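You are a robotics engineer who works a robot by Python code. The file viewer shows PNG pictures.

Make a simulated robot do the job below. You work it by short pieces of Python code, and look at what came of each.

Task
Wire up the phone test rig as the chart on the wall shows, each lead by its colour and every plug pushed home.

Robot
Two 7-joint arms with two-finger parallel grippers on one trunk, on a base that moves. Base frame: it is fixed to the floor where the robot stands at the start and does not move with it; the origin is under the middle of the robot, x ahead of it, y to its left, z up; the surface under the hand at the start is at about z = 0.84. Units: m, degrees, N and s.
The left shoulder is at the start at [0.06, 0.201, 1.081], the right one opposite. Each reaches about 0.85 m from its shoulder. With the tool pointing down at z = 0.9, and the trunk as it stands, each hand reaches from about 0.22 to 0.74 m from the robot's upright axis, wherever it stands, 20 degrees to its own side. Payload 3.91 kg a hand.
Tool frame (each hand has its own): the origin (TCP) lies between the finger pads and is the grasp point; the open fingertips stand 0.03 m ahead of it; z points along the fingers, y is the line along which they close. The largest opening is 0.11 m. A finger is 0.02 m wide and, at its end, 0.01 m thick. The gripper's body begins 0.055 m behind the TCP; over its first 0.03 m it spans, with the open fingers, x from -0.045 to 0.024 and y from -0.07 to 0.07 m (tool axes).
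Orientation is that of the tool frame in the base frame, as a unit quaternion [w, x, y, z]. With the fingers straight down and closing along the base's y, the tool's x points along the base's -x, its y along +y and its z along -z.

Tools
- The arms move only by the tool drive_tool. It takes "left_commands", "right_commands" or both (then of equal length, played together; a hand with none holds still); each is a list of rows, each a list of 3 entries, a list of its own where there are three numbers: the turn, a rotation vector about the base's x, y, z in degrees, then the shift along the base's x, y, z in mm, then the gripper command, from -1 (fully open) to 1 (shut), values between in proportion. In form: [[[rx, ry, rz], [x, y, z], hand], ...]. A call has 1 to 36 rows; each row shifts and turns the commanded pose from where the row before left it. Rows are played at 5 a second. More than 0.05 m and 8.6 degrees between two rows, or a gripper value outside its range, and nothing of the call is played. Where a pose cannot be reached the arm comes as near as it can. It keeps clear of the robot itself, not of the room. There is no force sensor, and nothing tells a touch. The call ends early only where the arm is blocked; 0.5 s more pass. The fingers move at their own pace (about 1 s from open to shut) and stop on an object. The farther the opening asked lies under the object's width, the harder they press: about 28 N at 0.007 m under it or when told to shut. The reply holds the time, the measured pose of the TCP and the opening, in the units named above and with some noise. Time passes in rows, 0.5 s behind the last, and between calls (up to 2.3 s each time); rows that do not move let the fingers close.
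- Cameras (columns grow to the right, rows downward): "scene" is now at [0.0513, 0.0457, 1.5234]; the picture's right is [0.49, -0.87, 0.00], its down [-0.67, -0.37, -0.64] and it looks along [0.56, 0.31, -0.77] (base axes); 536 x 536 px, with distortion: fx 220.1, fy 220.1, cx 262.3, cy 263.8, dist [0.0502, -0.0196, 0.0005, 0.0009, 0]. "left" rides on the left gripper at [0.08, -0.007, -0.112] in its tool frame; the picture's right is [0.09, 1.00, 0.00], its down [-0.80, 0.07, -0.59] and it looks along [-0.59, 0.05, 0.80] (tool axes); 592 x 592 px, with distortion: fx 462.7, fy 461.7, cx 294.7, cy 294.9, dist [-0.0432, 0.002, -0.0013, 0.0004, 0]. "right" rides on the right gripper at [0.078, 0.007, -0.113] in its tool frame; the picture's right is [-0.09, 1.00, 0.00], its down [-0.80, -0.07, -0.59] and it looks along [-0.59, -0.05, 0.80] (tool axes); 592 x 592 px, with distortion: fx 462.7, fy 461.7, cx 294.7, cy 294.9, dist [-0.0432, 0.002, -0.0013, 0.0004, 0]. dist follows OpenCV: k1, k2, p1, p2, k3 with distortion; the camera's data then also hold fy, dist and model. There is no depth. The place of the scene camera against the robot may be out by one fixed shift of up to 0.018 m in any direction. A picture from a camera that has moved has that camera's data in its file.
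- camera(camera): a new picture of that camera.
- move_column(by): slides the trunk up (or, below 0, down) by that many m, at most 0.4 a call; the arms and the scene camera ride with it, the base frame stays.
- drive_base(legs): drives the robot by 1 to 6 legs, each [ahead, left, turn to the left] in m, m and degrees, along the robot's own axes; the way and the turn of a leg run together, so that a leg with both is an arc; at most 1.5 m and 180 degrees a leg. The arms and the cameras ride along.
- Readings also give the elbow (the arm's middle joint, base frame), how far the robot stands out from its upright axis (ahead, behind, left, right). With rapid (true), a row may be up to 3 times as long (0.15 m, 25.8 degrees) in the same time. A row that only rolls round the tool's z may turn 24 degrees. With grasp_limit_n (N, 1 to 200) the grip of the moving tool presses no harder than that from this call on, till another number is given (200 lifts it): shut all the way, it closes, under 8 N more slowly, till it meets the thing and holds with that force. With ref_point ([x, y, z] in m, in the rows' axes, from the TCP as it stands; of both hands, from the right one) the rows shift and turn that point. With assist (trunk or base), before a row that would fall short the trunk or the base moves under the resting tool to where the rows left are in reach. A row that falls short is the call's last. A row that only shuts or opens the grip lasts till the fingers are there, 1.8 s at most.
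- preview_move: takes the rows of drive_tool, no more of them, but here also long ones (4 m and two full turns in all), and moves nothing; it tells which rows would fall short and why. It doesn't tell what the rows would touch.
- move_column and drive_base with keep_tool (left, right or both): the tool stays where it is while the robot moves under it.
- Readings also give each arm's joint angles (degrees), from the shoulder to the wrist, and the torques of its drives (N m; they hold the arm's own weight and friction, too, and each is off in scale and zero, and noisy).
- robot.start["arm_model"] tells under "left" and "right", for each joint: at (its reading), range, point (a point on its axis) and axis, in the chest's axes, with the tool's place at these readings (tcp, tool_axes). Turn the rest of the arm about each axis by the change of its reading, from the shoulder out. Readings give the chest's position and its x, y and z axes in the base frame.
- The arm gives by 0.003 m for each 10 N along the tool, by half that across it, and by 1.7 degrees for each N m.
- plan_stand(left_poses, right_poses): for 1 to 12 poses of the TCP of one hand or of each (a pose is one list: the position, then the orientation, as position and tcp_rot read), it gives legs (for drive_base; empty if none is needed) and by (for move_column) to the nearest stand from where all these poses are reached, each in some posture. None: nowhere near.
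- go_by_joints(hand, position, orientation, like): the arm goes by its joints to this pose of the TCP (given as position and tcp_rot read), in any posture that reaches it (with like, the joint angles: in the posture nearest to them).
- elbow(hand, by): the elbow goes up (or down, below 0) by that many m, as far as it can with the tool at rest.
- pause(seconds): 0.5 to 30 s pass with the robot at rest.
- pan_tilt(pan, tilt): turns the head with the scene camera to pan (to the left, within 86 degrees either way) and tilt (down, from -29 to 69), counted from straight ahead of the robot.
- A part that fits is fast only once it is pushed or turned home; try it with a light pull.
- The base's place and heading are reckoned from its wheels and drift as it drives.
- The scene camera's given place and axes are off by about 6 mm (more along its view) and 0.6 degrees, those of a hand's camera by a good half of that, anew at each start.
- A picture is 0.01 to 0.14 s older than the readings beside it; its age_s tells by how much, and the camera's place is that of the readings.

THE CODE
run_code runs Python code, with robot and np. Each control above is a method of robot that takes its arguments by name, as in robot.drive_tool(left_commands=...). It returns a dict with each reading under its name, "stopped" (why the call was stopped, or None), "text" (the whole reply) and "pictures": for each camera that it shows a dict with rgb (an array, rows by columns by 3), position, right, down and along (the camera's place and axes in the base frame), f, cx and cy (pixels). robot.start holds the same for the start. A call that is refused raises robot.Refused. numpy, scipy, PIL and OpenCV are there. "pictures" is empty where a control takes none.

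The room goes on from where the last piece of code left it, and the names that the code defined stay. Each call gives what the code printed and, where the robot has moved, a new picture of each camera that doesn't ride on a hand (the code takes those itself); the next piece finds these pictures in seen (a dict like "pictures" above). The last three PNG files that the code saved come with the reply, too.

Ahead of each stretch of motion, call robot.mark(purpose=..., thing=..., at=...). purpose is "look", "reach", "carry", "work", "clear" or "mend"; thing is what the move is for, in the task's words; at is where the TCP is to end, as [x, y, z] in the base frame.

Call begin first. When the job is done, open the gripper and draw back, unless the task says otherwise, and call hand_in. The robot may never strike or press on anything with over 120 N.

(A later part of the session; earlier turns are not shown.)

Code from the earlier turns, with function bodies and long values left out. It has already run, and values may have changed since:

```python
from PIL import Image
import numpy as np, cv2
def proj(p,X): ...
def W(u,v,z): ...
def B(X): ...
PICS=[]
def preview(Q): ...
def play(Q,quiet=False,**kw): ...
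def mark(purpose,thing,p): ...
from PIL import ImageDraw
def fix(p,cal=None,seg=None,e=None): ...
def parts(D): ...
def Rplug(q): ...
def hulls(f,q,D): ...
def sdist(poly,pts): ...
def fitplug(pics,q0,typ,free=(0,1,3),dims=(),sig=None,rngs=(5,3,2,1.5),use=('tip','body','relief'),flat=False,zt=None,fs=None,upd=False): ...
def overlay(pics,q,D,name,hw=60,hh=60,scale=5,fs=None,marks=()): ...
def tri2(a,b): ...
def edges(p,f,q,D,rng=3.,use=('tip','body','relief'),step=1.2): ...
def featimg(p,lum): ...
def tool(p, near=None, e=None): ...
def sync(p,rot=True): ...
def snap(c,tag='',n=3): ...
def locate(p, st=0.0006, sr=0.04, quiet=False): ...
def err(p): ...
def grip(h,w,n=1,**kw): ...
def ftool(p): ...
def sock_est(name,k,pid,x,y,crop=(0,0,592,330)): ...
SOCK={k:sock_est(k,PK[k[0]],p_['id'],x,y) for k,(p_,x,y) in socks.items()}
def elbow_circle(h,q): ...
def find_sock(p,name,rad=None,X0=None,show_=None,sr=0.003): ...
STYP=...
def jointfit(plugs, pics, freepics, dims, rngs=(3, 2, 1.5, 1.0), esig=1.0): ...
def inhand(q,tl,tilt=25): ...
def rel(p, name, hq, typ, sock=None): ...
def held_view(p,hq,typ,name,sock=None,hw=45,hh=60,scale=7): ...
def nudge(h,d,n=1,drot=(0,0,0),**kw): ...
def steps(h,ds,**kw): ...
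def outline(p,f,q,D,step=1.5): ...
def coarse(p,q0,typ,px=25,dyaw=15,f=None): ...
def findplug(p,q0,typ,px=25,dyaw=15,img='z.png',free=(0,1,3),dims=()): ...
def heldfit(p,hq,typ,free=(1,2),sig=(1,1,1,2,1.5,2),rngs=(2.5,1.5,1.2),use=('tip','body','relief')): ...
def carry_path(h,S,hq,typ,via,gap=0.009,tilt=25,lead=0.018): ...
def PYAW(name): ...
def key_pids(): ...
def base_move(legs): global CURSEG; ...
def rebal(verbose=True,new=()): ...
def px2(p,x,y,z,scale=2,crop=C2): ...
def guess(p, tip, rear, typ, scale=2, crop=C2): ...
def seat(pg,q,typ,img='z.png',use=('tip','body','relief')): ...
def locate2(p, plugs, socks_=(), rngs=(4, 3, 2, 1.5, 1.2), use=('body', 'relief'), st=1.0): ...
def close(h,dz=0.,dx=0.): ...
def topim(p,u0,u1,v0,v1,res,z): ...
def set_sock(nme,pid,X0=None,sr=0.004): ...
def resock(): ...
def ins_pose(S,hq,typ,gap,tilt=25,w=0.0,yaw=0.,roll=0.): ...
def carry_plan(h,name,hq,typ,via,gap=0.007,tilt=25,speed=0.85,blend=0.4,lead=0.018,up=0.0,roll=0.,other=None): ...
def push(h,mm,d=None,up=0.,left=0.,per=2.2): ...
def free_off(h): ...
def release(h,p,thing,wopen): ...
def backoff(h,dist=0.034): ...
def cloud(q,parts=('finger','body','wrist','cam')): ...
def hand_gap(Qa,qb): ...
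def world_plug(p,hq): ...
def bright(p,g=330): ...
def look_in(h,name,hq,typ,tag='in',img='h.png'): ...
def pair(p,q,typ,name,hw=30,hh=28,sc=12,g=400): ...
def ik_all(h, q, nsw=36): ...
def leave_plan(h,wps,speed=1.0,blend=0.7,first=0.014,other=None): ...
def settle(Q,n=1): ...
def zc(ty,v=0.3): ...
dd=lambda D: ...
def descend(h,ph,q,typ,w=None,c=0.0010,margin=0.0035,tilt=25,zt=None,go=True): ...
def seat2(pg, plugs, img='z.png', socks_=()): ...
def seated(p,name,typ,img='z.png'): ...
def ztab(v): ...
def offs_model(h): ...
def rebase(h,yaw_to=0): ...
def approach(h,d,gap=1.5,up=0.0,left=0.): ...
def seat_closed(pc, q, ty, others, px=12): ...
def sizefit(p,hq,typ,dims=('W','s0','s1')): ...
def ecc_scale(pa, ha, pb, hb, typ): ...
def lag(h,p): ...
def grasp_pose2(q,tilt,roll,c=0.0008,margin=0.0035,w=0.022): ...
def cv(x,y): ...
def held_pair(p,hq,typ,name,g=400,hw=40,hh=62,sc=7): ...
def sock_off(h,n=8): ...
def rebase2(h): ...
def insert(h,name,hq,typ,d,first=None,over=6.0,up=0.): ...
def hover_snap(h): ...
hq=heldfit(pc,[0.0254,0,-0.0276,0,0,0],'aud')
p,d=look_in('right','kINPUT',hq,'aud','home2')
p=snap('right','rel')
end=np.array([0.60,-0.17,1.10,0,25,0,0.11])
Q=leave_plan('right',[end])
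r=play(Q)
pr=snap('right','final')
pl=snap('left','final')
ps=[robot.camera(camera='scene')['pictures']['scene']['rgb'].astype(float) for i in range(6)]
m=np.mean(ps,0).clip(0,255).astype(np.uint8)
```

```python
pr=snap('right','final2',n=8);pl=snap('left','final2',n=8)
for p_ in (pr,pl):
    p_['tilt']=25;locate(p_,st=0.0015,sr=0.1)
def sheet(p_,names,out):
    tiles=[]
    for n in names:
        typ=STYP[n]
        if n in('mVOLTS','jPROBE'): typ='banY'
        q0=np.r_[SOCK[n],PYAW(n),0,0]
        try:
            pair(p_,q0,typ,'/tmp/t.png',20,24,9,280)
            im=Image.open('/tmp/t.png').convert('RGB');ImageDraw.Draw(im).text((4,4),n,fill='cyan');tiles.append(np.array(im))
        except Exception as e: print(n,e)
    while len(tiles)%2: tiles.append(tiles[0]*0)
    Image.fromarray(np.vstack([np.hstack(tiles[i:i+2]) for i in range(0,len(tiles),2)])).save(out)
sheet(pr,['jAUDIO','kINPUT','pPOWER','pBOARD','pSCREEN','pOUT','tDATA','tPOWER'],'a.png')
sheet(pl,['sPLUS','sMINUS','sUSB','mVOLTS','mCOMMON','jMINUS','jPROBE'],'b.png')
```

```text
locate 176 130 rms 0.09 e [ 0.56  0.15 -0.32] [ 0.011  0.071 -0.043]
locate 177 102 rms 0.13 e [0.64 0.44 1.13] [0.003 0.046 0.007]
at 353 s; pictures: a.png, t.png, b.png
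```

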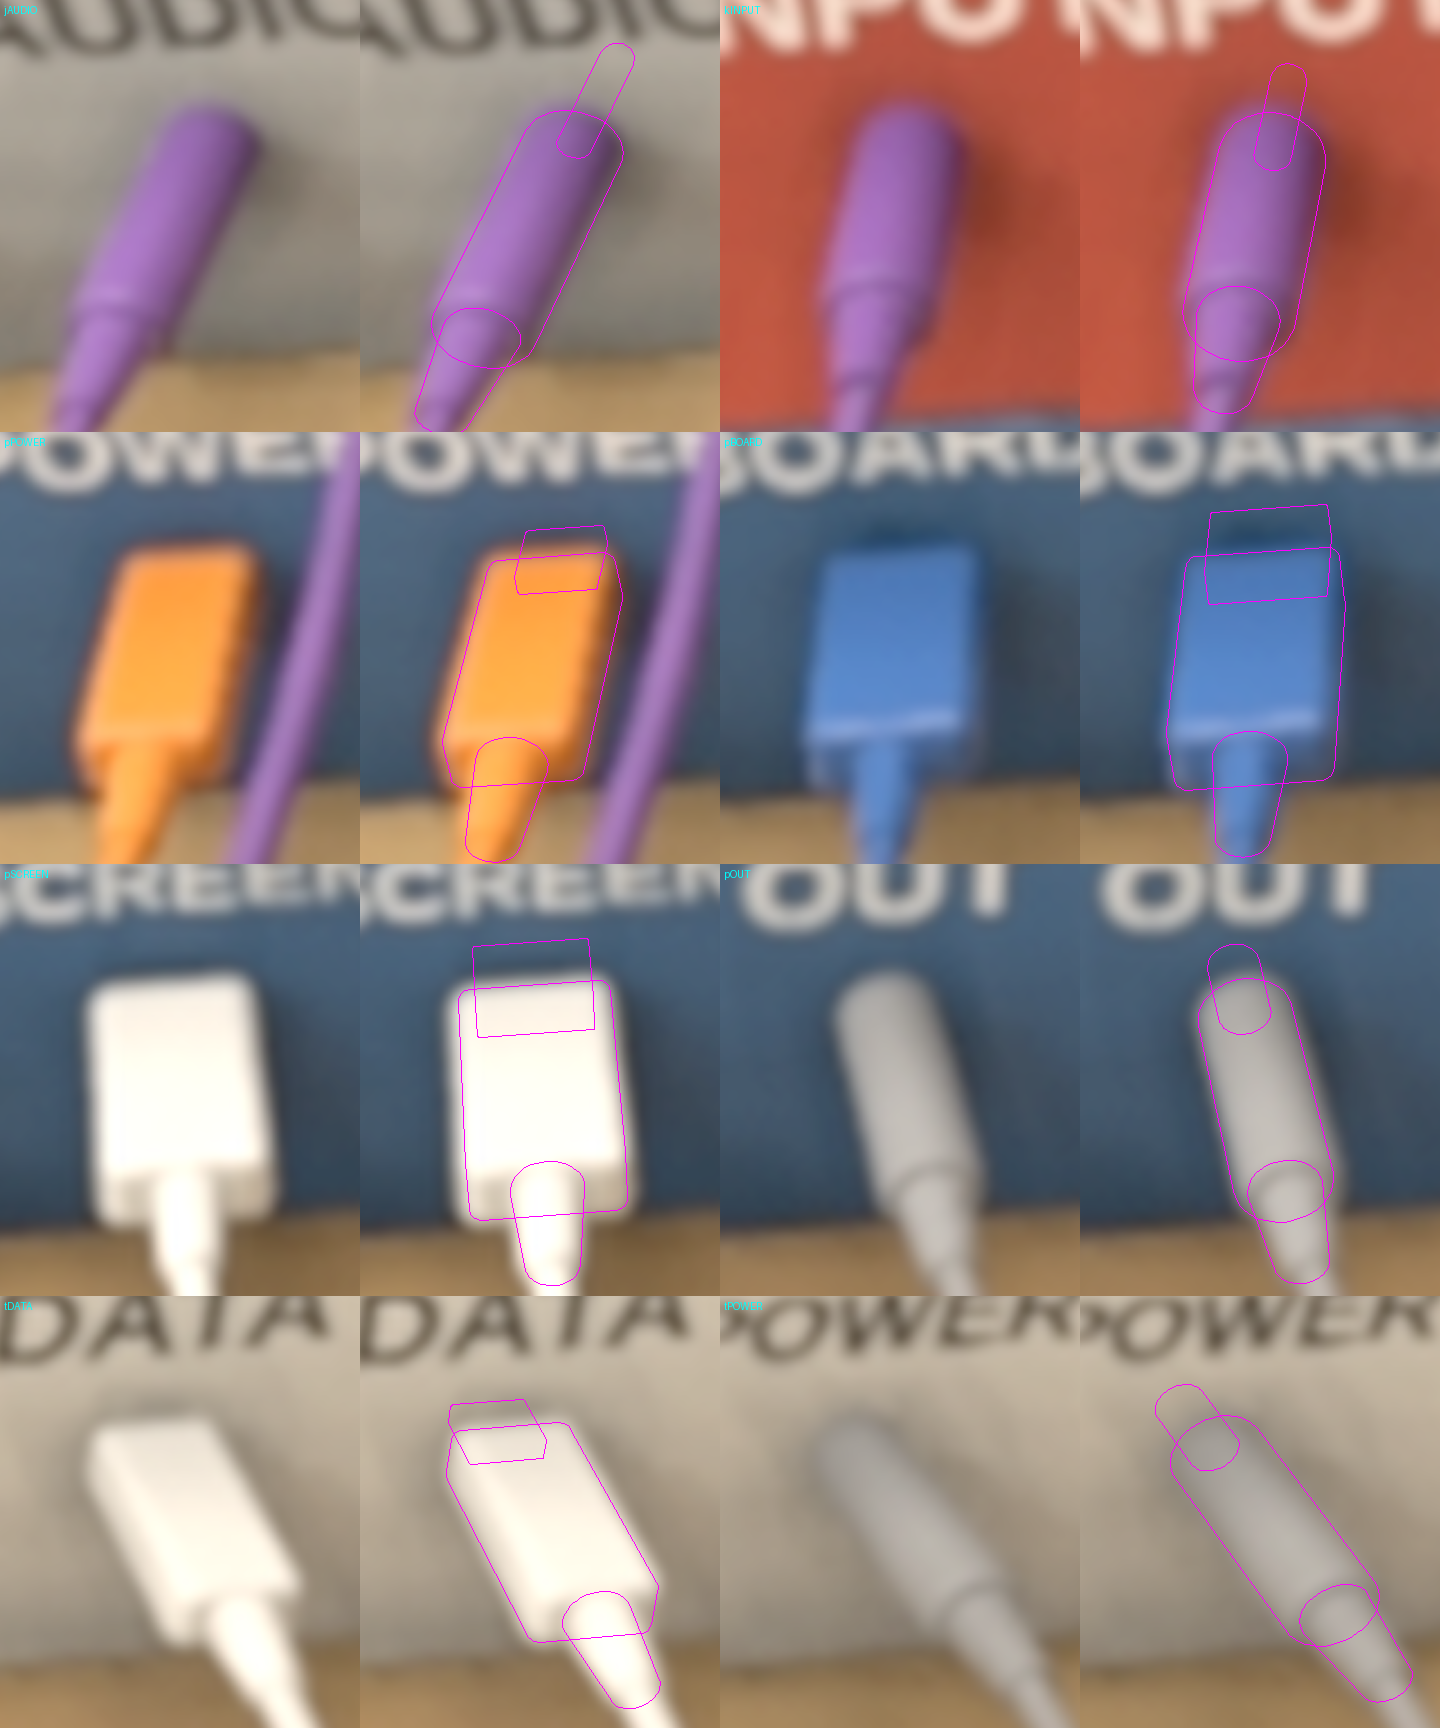

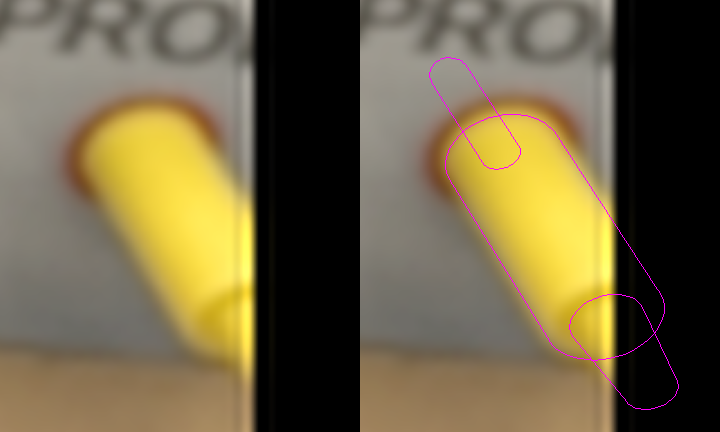

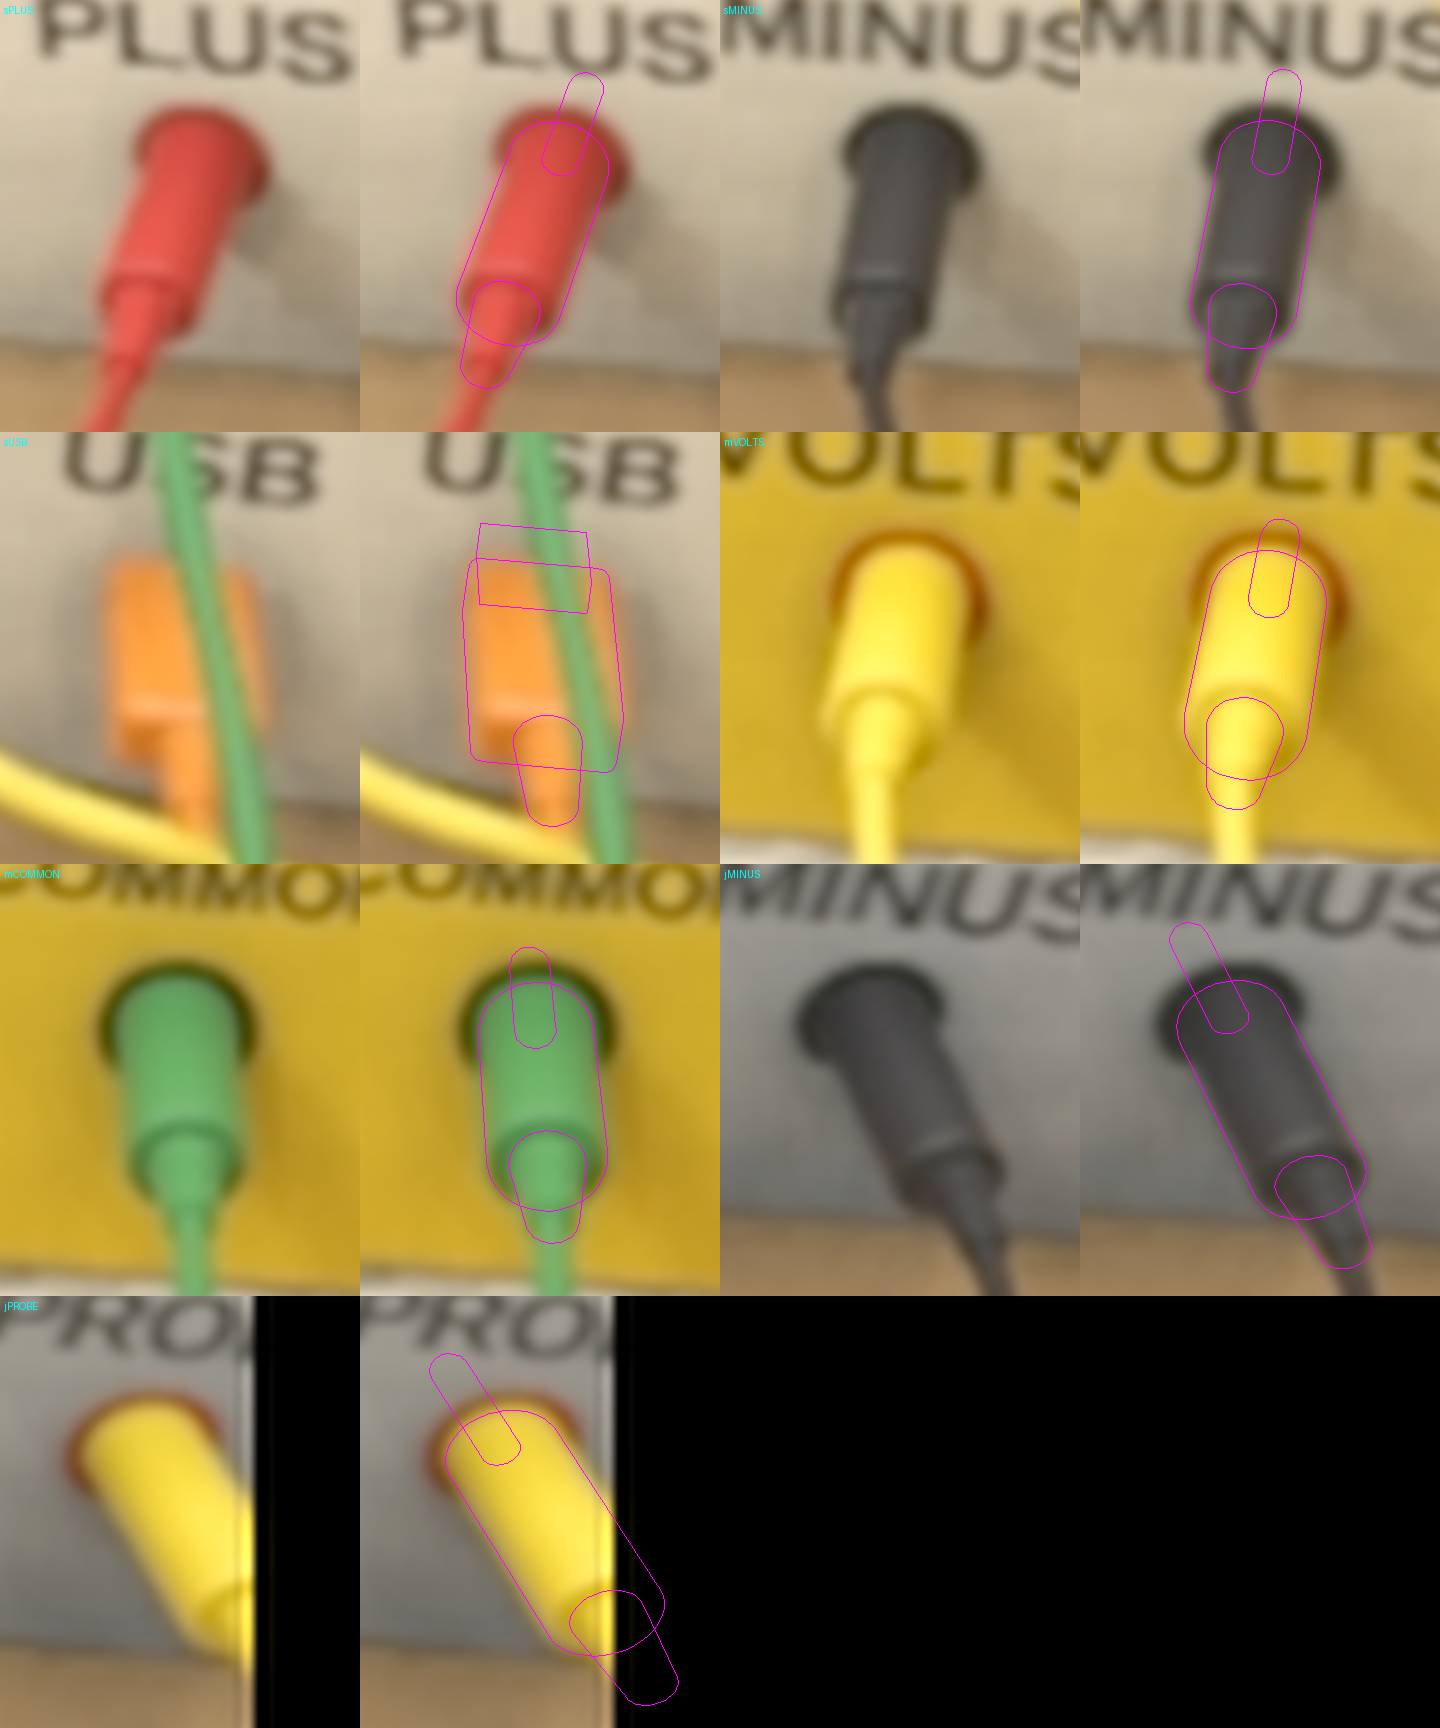

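```python
tiles=[]
for n in ['jPLUS','jGROUND','jDATA']:
    cnt=0;last=None
    for p_ in PICS[::-1]:
        if p_.get('cam') not in('left','right') or 'e' not in p_: continue
        try:
            c=proj(fix(p_),W(*SOCK[n]))[0]
        except Exception as e: continue
        if not(25<c[0]<567 and 45<c[1]<340): continue
        if np.dot(W(*SOCK[n])-np.array(p_['position']),p_['along'])<0.05: continue
        if last is not None and abs(last-p_['rd']['t'])<6: continue
        last=p_['rd']['t']
        dist=np.linalg.norm(W(*SOCK[n])-np.array(p_['position']))
        q0=np.r_[SOCK[n],PYAW(n),0,0]
        pair(p_,q0,STYP[n],'/tmp/t.png',40,45,4,280)
        im=Image.open('/tmp/t.png').convert('RGB');ImageDraw.Draw(im).text((4,4),'%s %d %s t=%.0f'%(n,p_['id'],p_['tag'],last),fill='cyan');tiles.append(np.array(im));cnt+=1
        if cnt==4: break
    while len(tiles)%2: tiles.append(tiles[0]*0)
Image.fromarray(np.vstack([np.hstack(tiles[i:i+2]) for i in range(0,len(tiles),2)])).save('a.png')
```

```text
at 353 s; pictures: t.png
```

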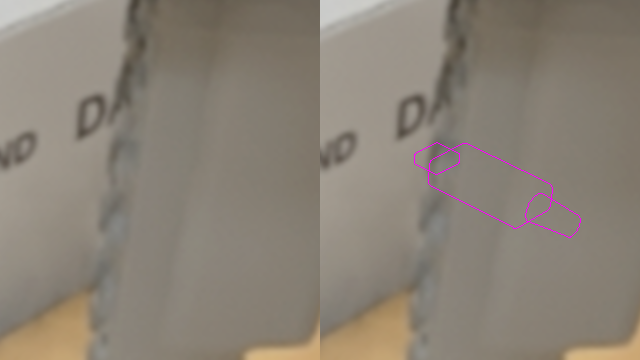

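```python
print(len(tiles))
Image.fromarray(np.vstack([np.hstack(tiles[i:i+2]) for i in range(0,len(tiles),2)])).save('sheet3.png')
```

```text
12
at 353 s; pictures: none, as the robot has not moved
```

```python
for k in range(3):
    T=tiles[4*k:4*k+4]
    Image.fromarray(np.vstack([np.hstack(T[0:2]),np.hstack(T[2:4])])).save('sh%d.png'%k)
```

```text
at 353 s; pictures: sh0.png, sh1.png, sh2.png
```

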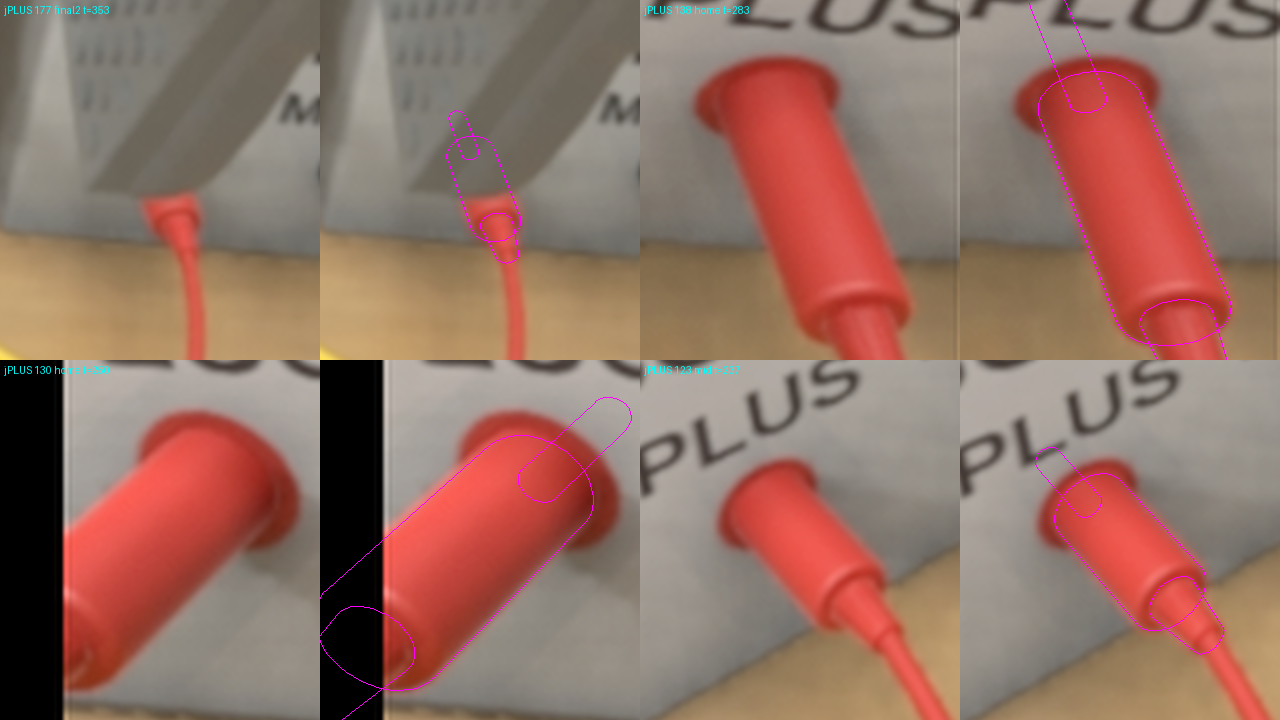

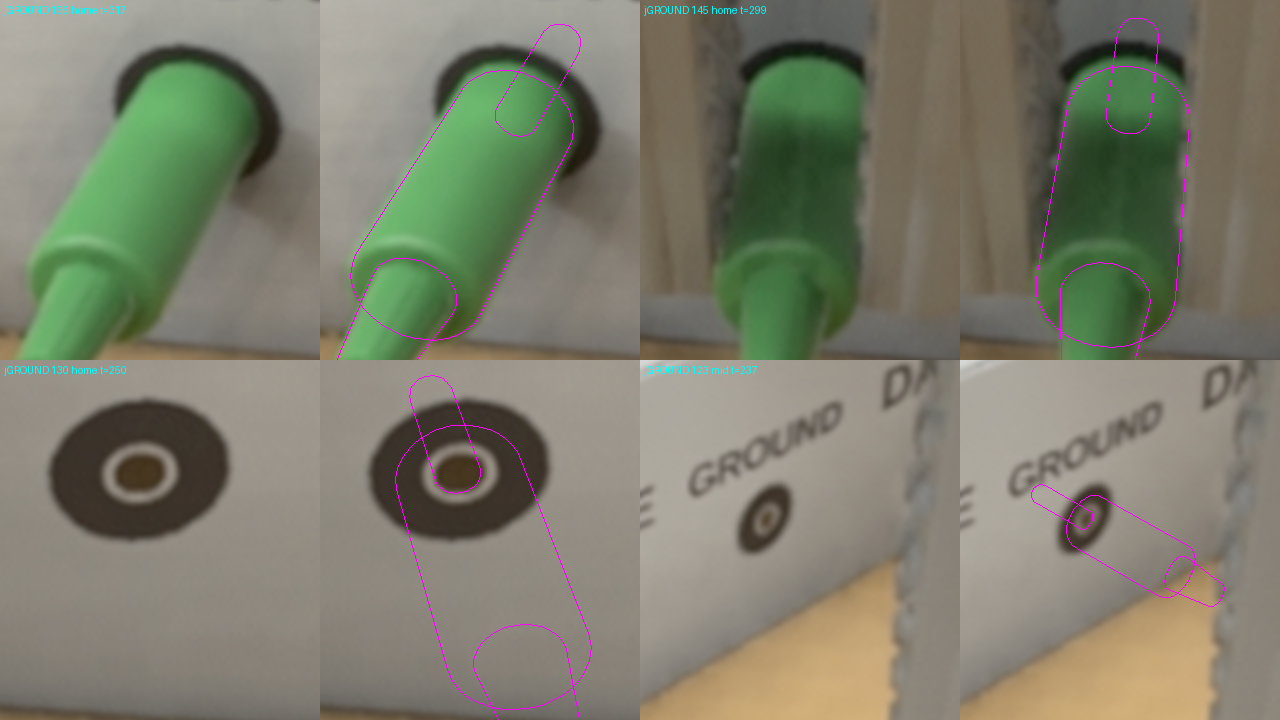

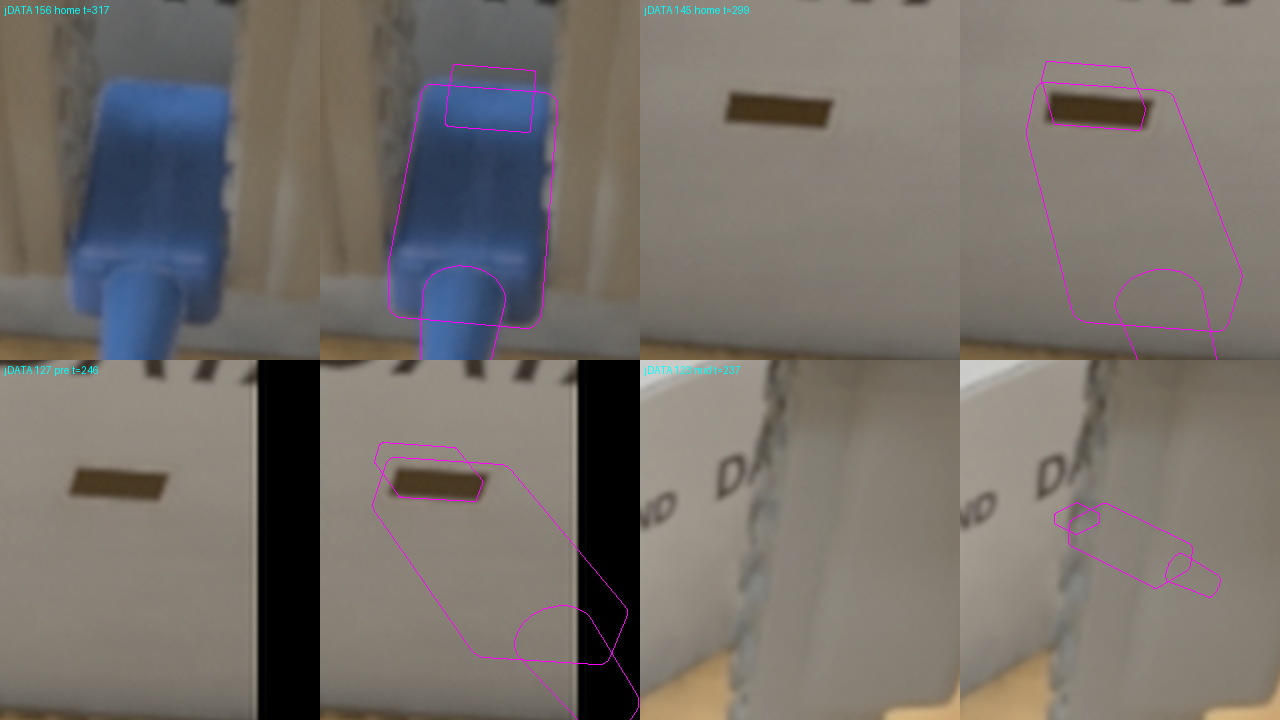

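```python
pair(pr,np.r_[SOCK['jDATA'],PYAW('jDATA'),0,0],'C','jd.png',22,26,12,280)
print(pr['rd']['left_opening'],pr['rd']['right_opening'])
```

```text
0.1079 0.1101
at 353 s; pictures: jd.png
```

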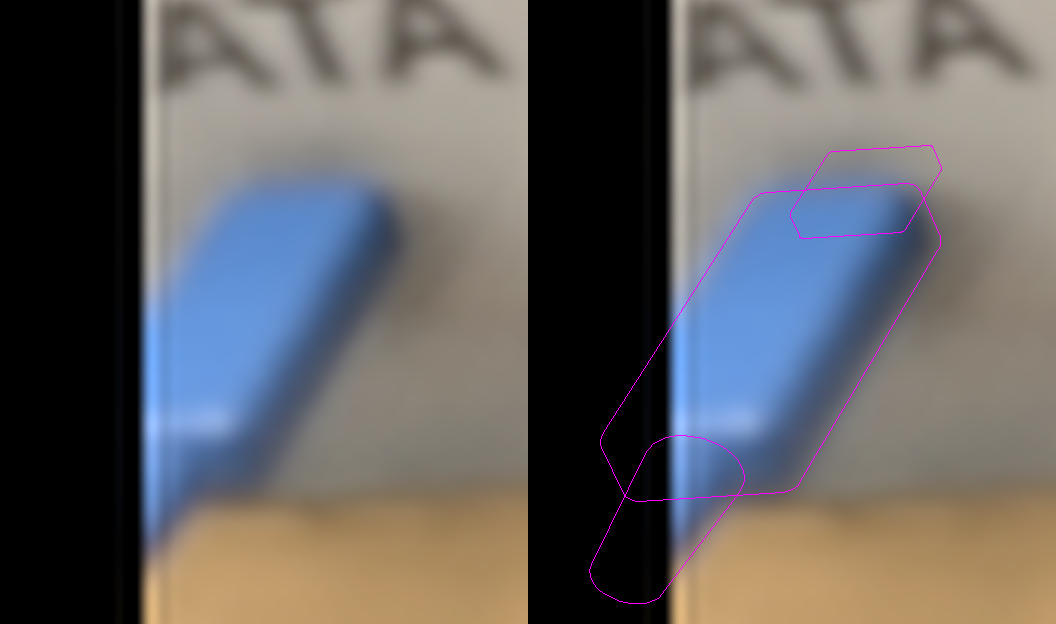

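Request:
hand_in()

```text
Handed in.
```

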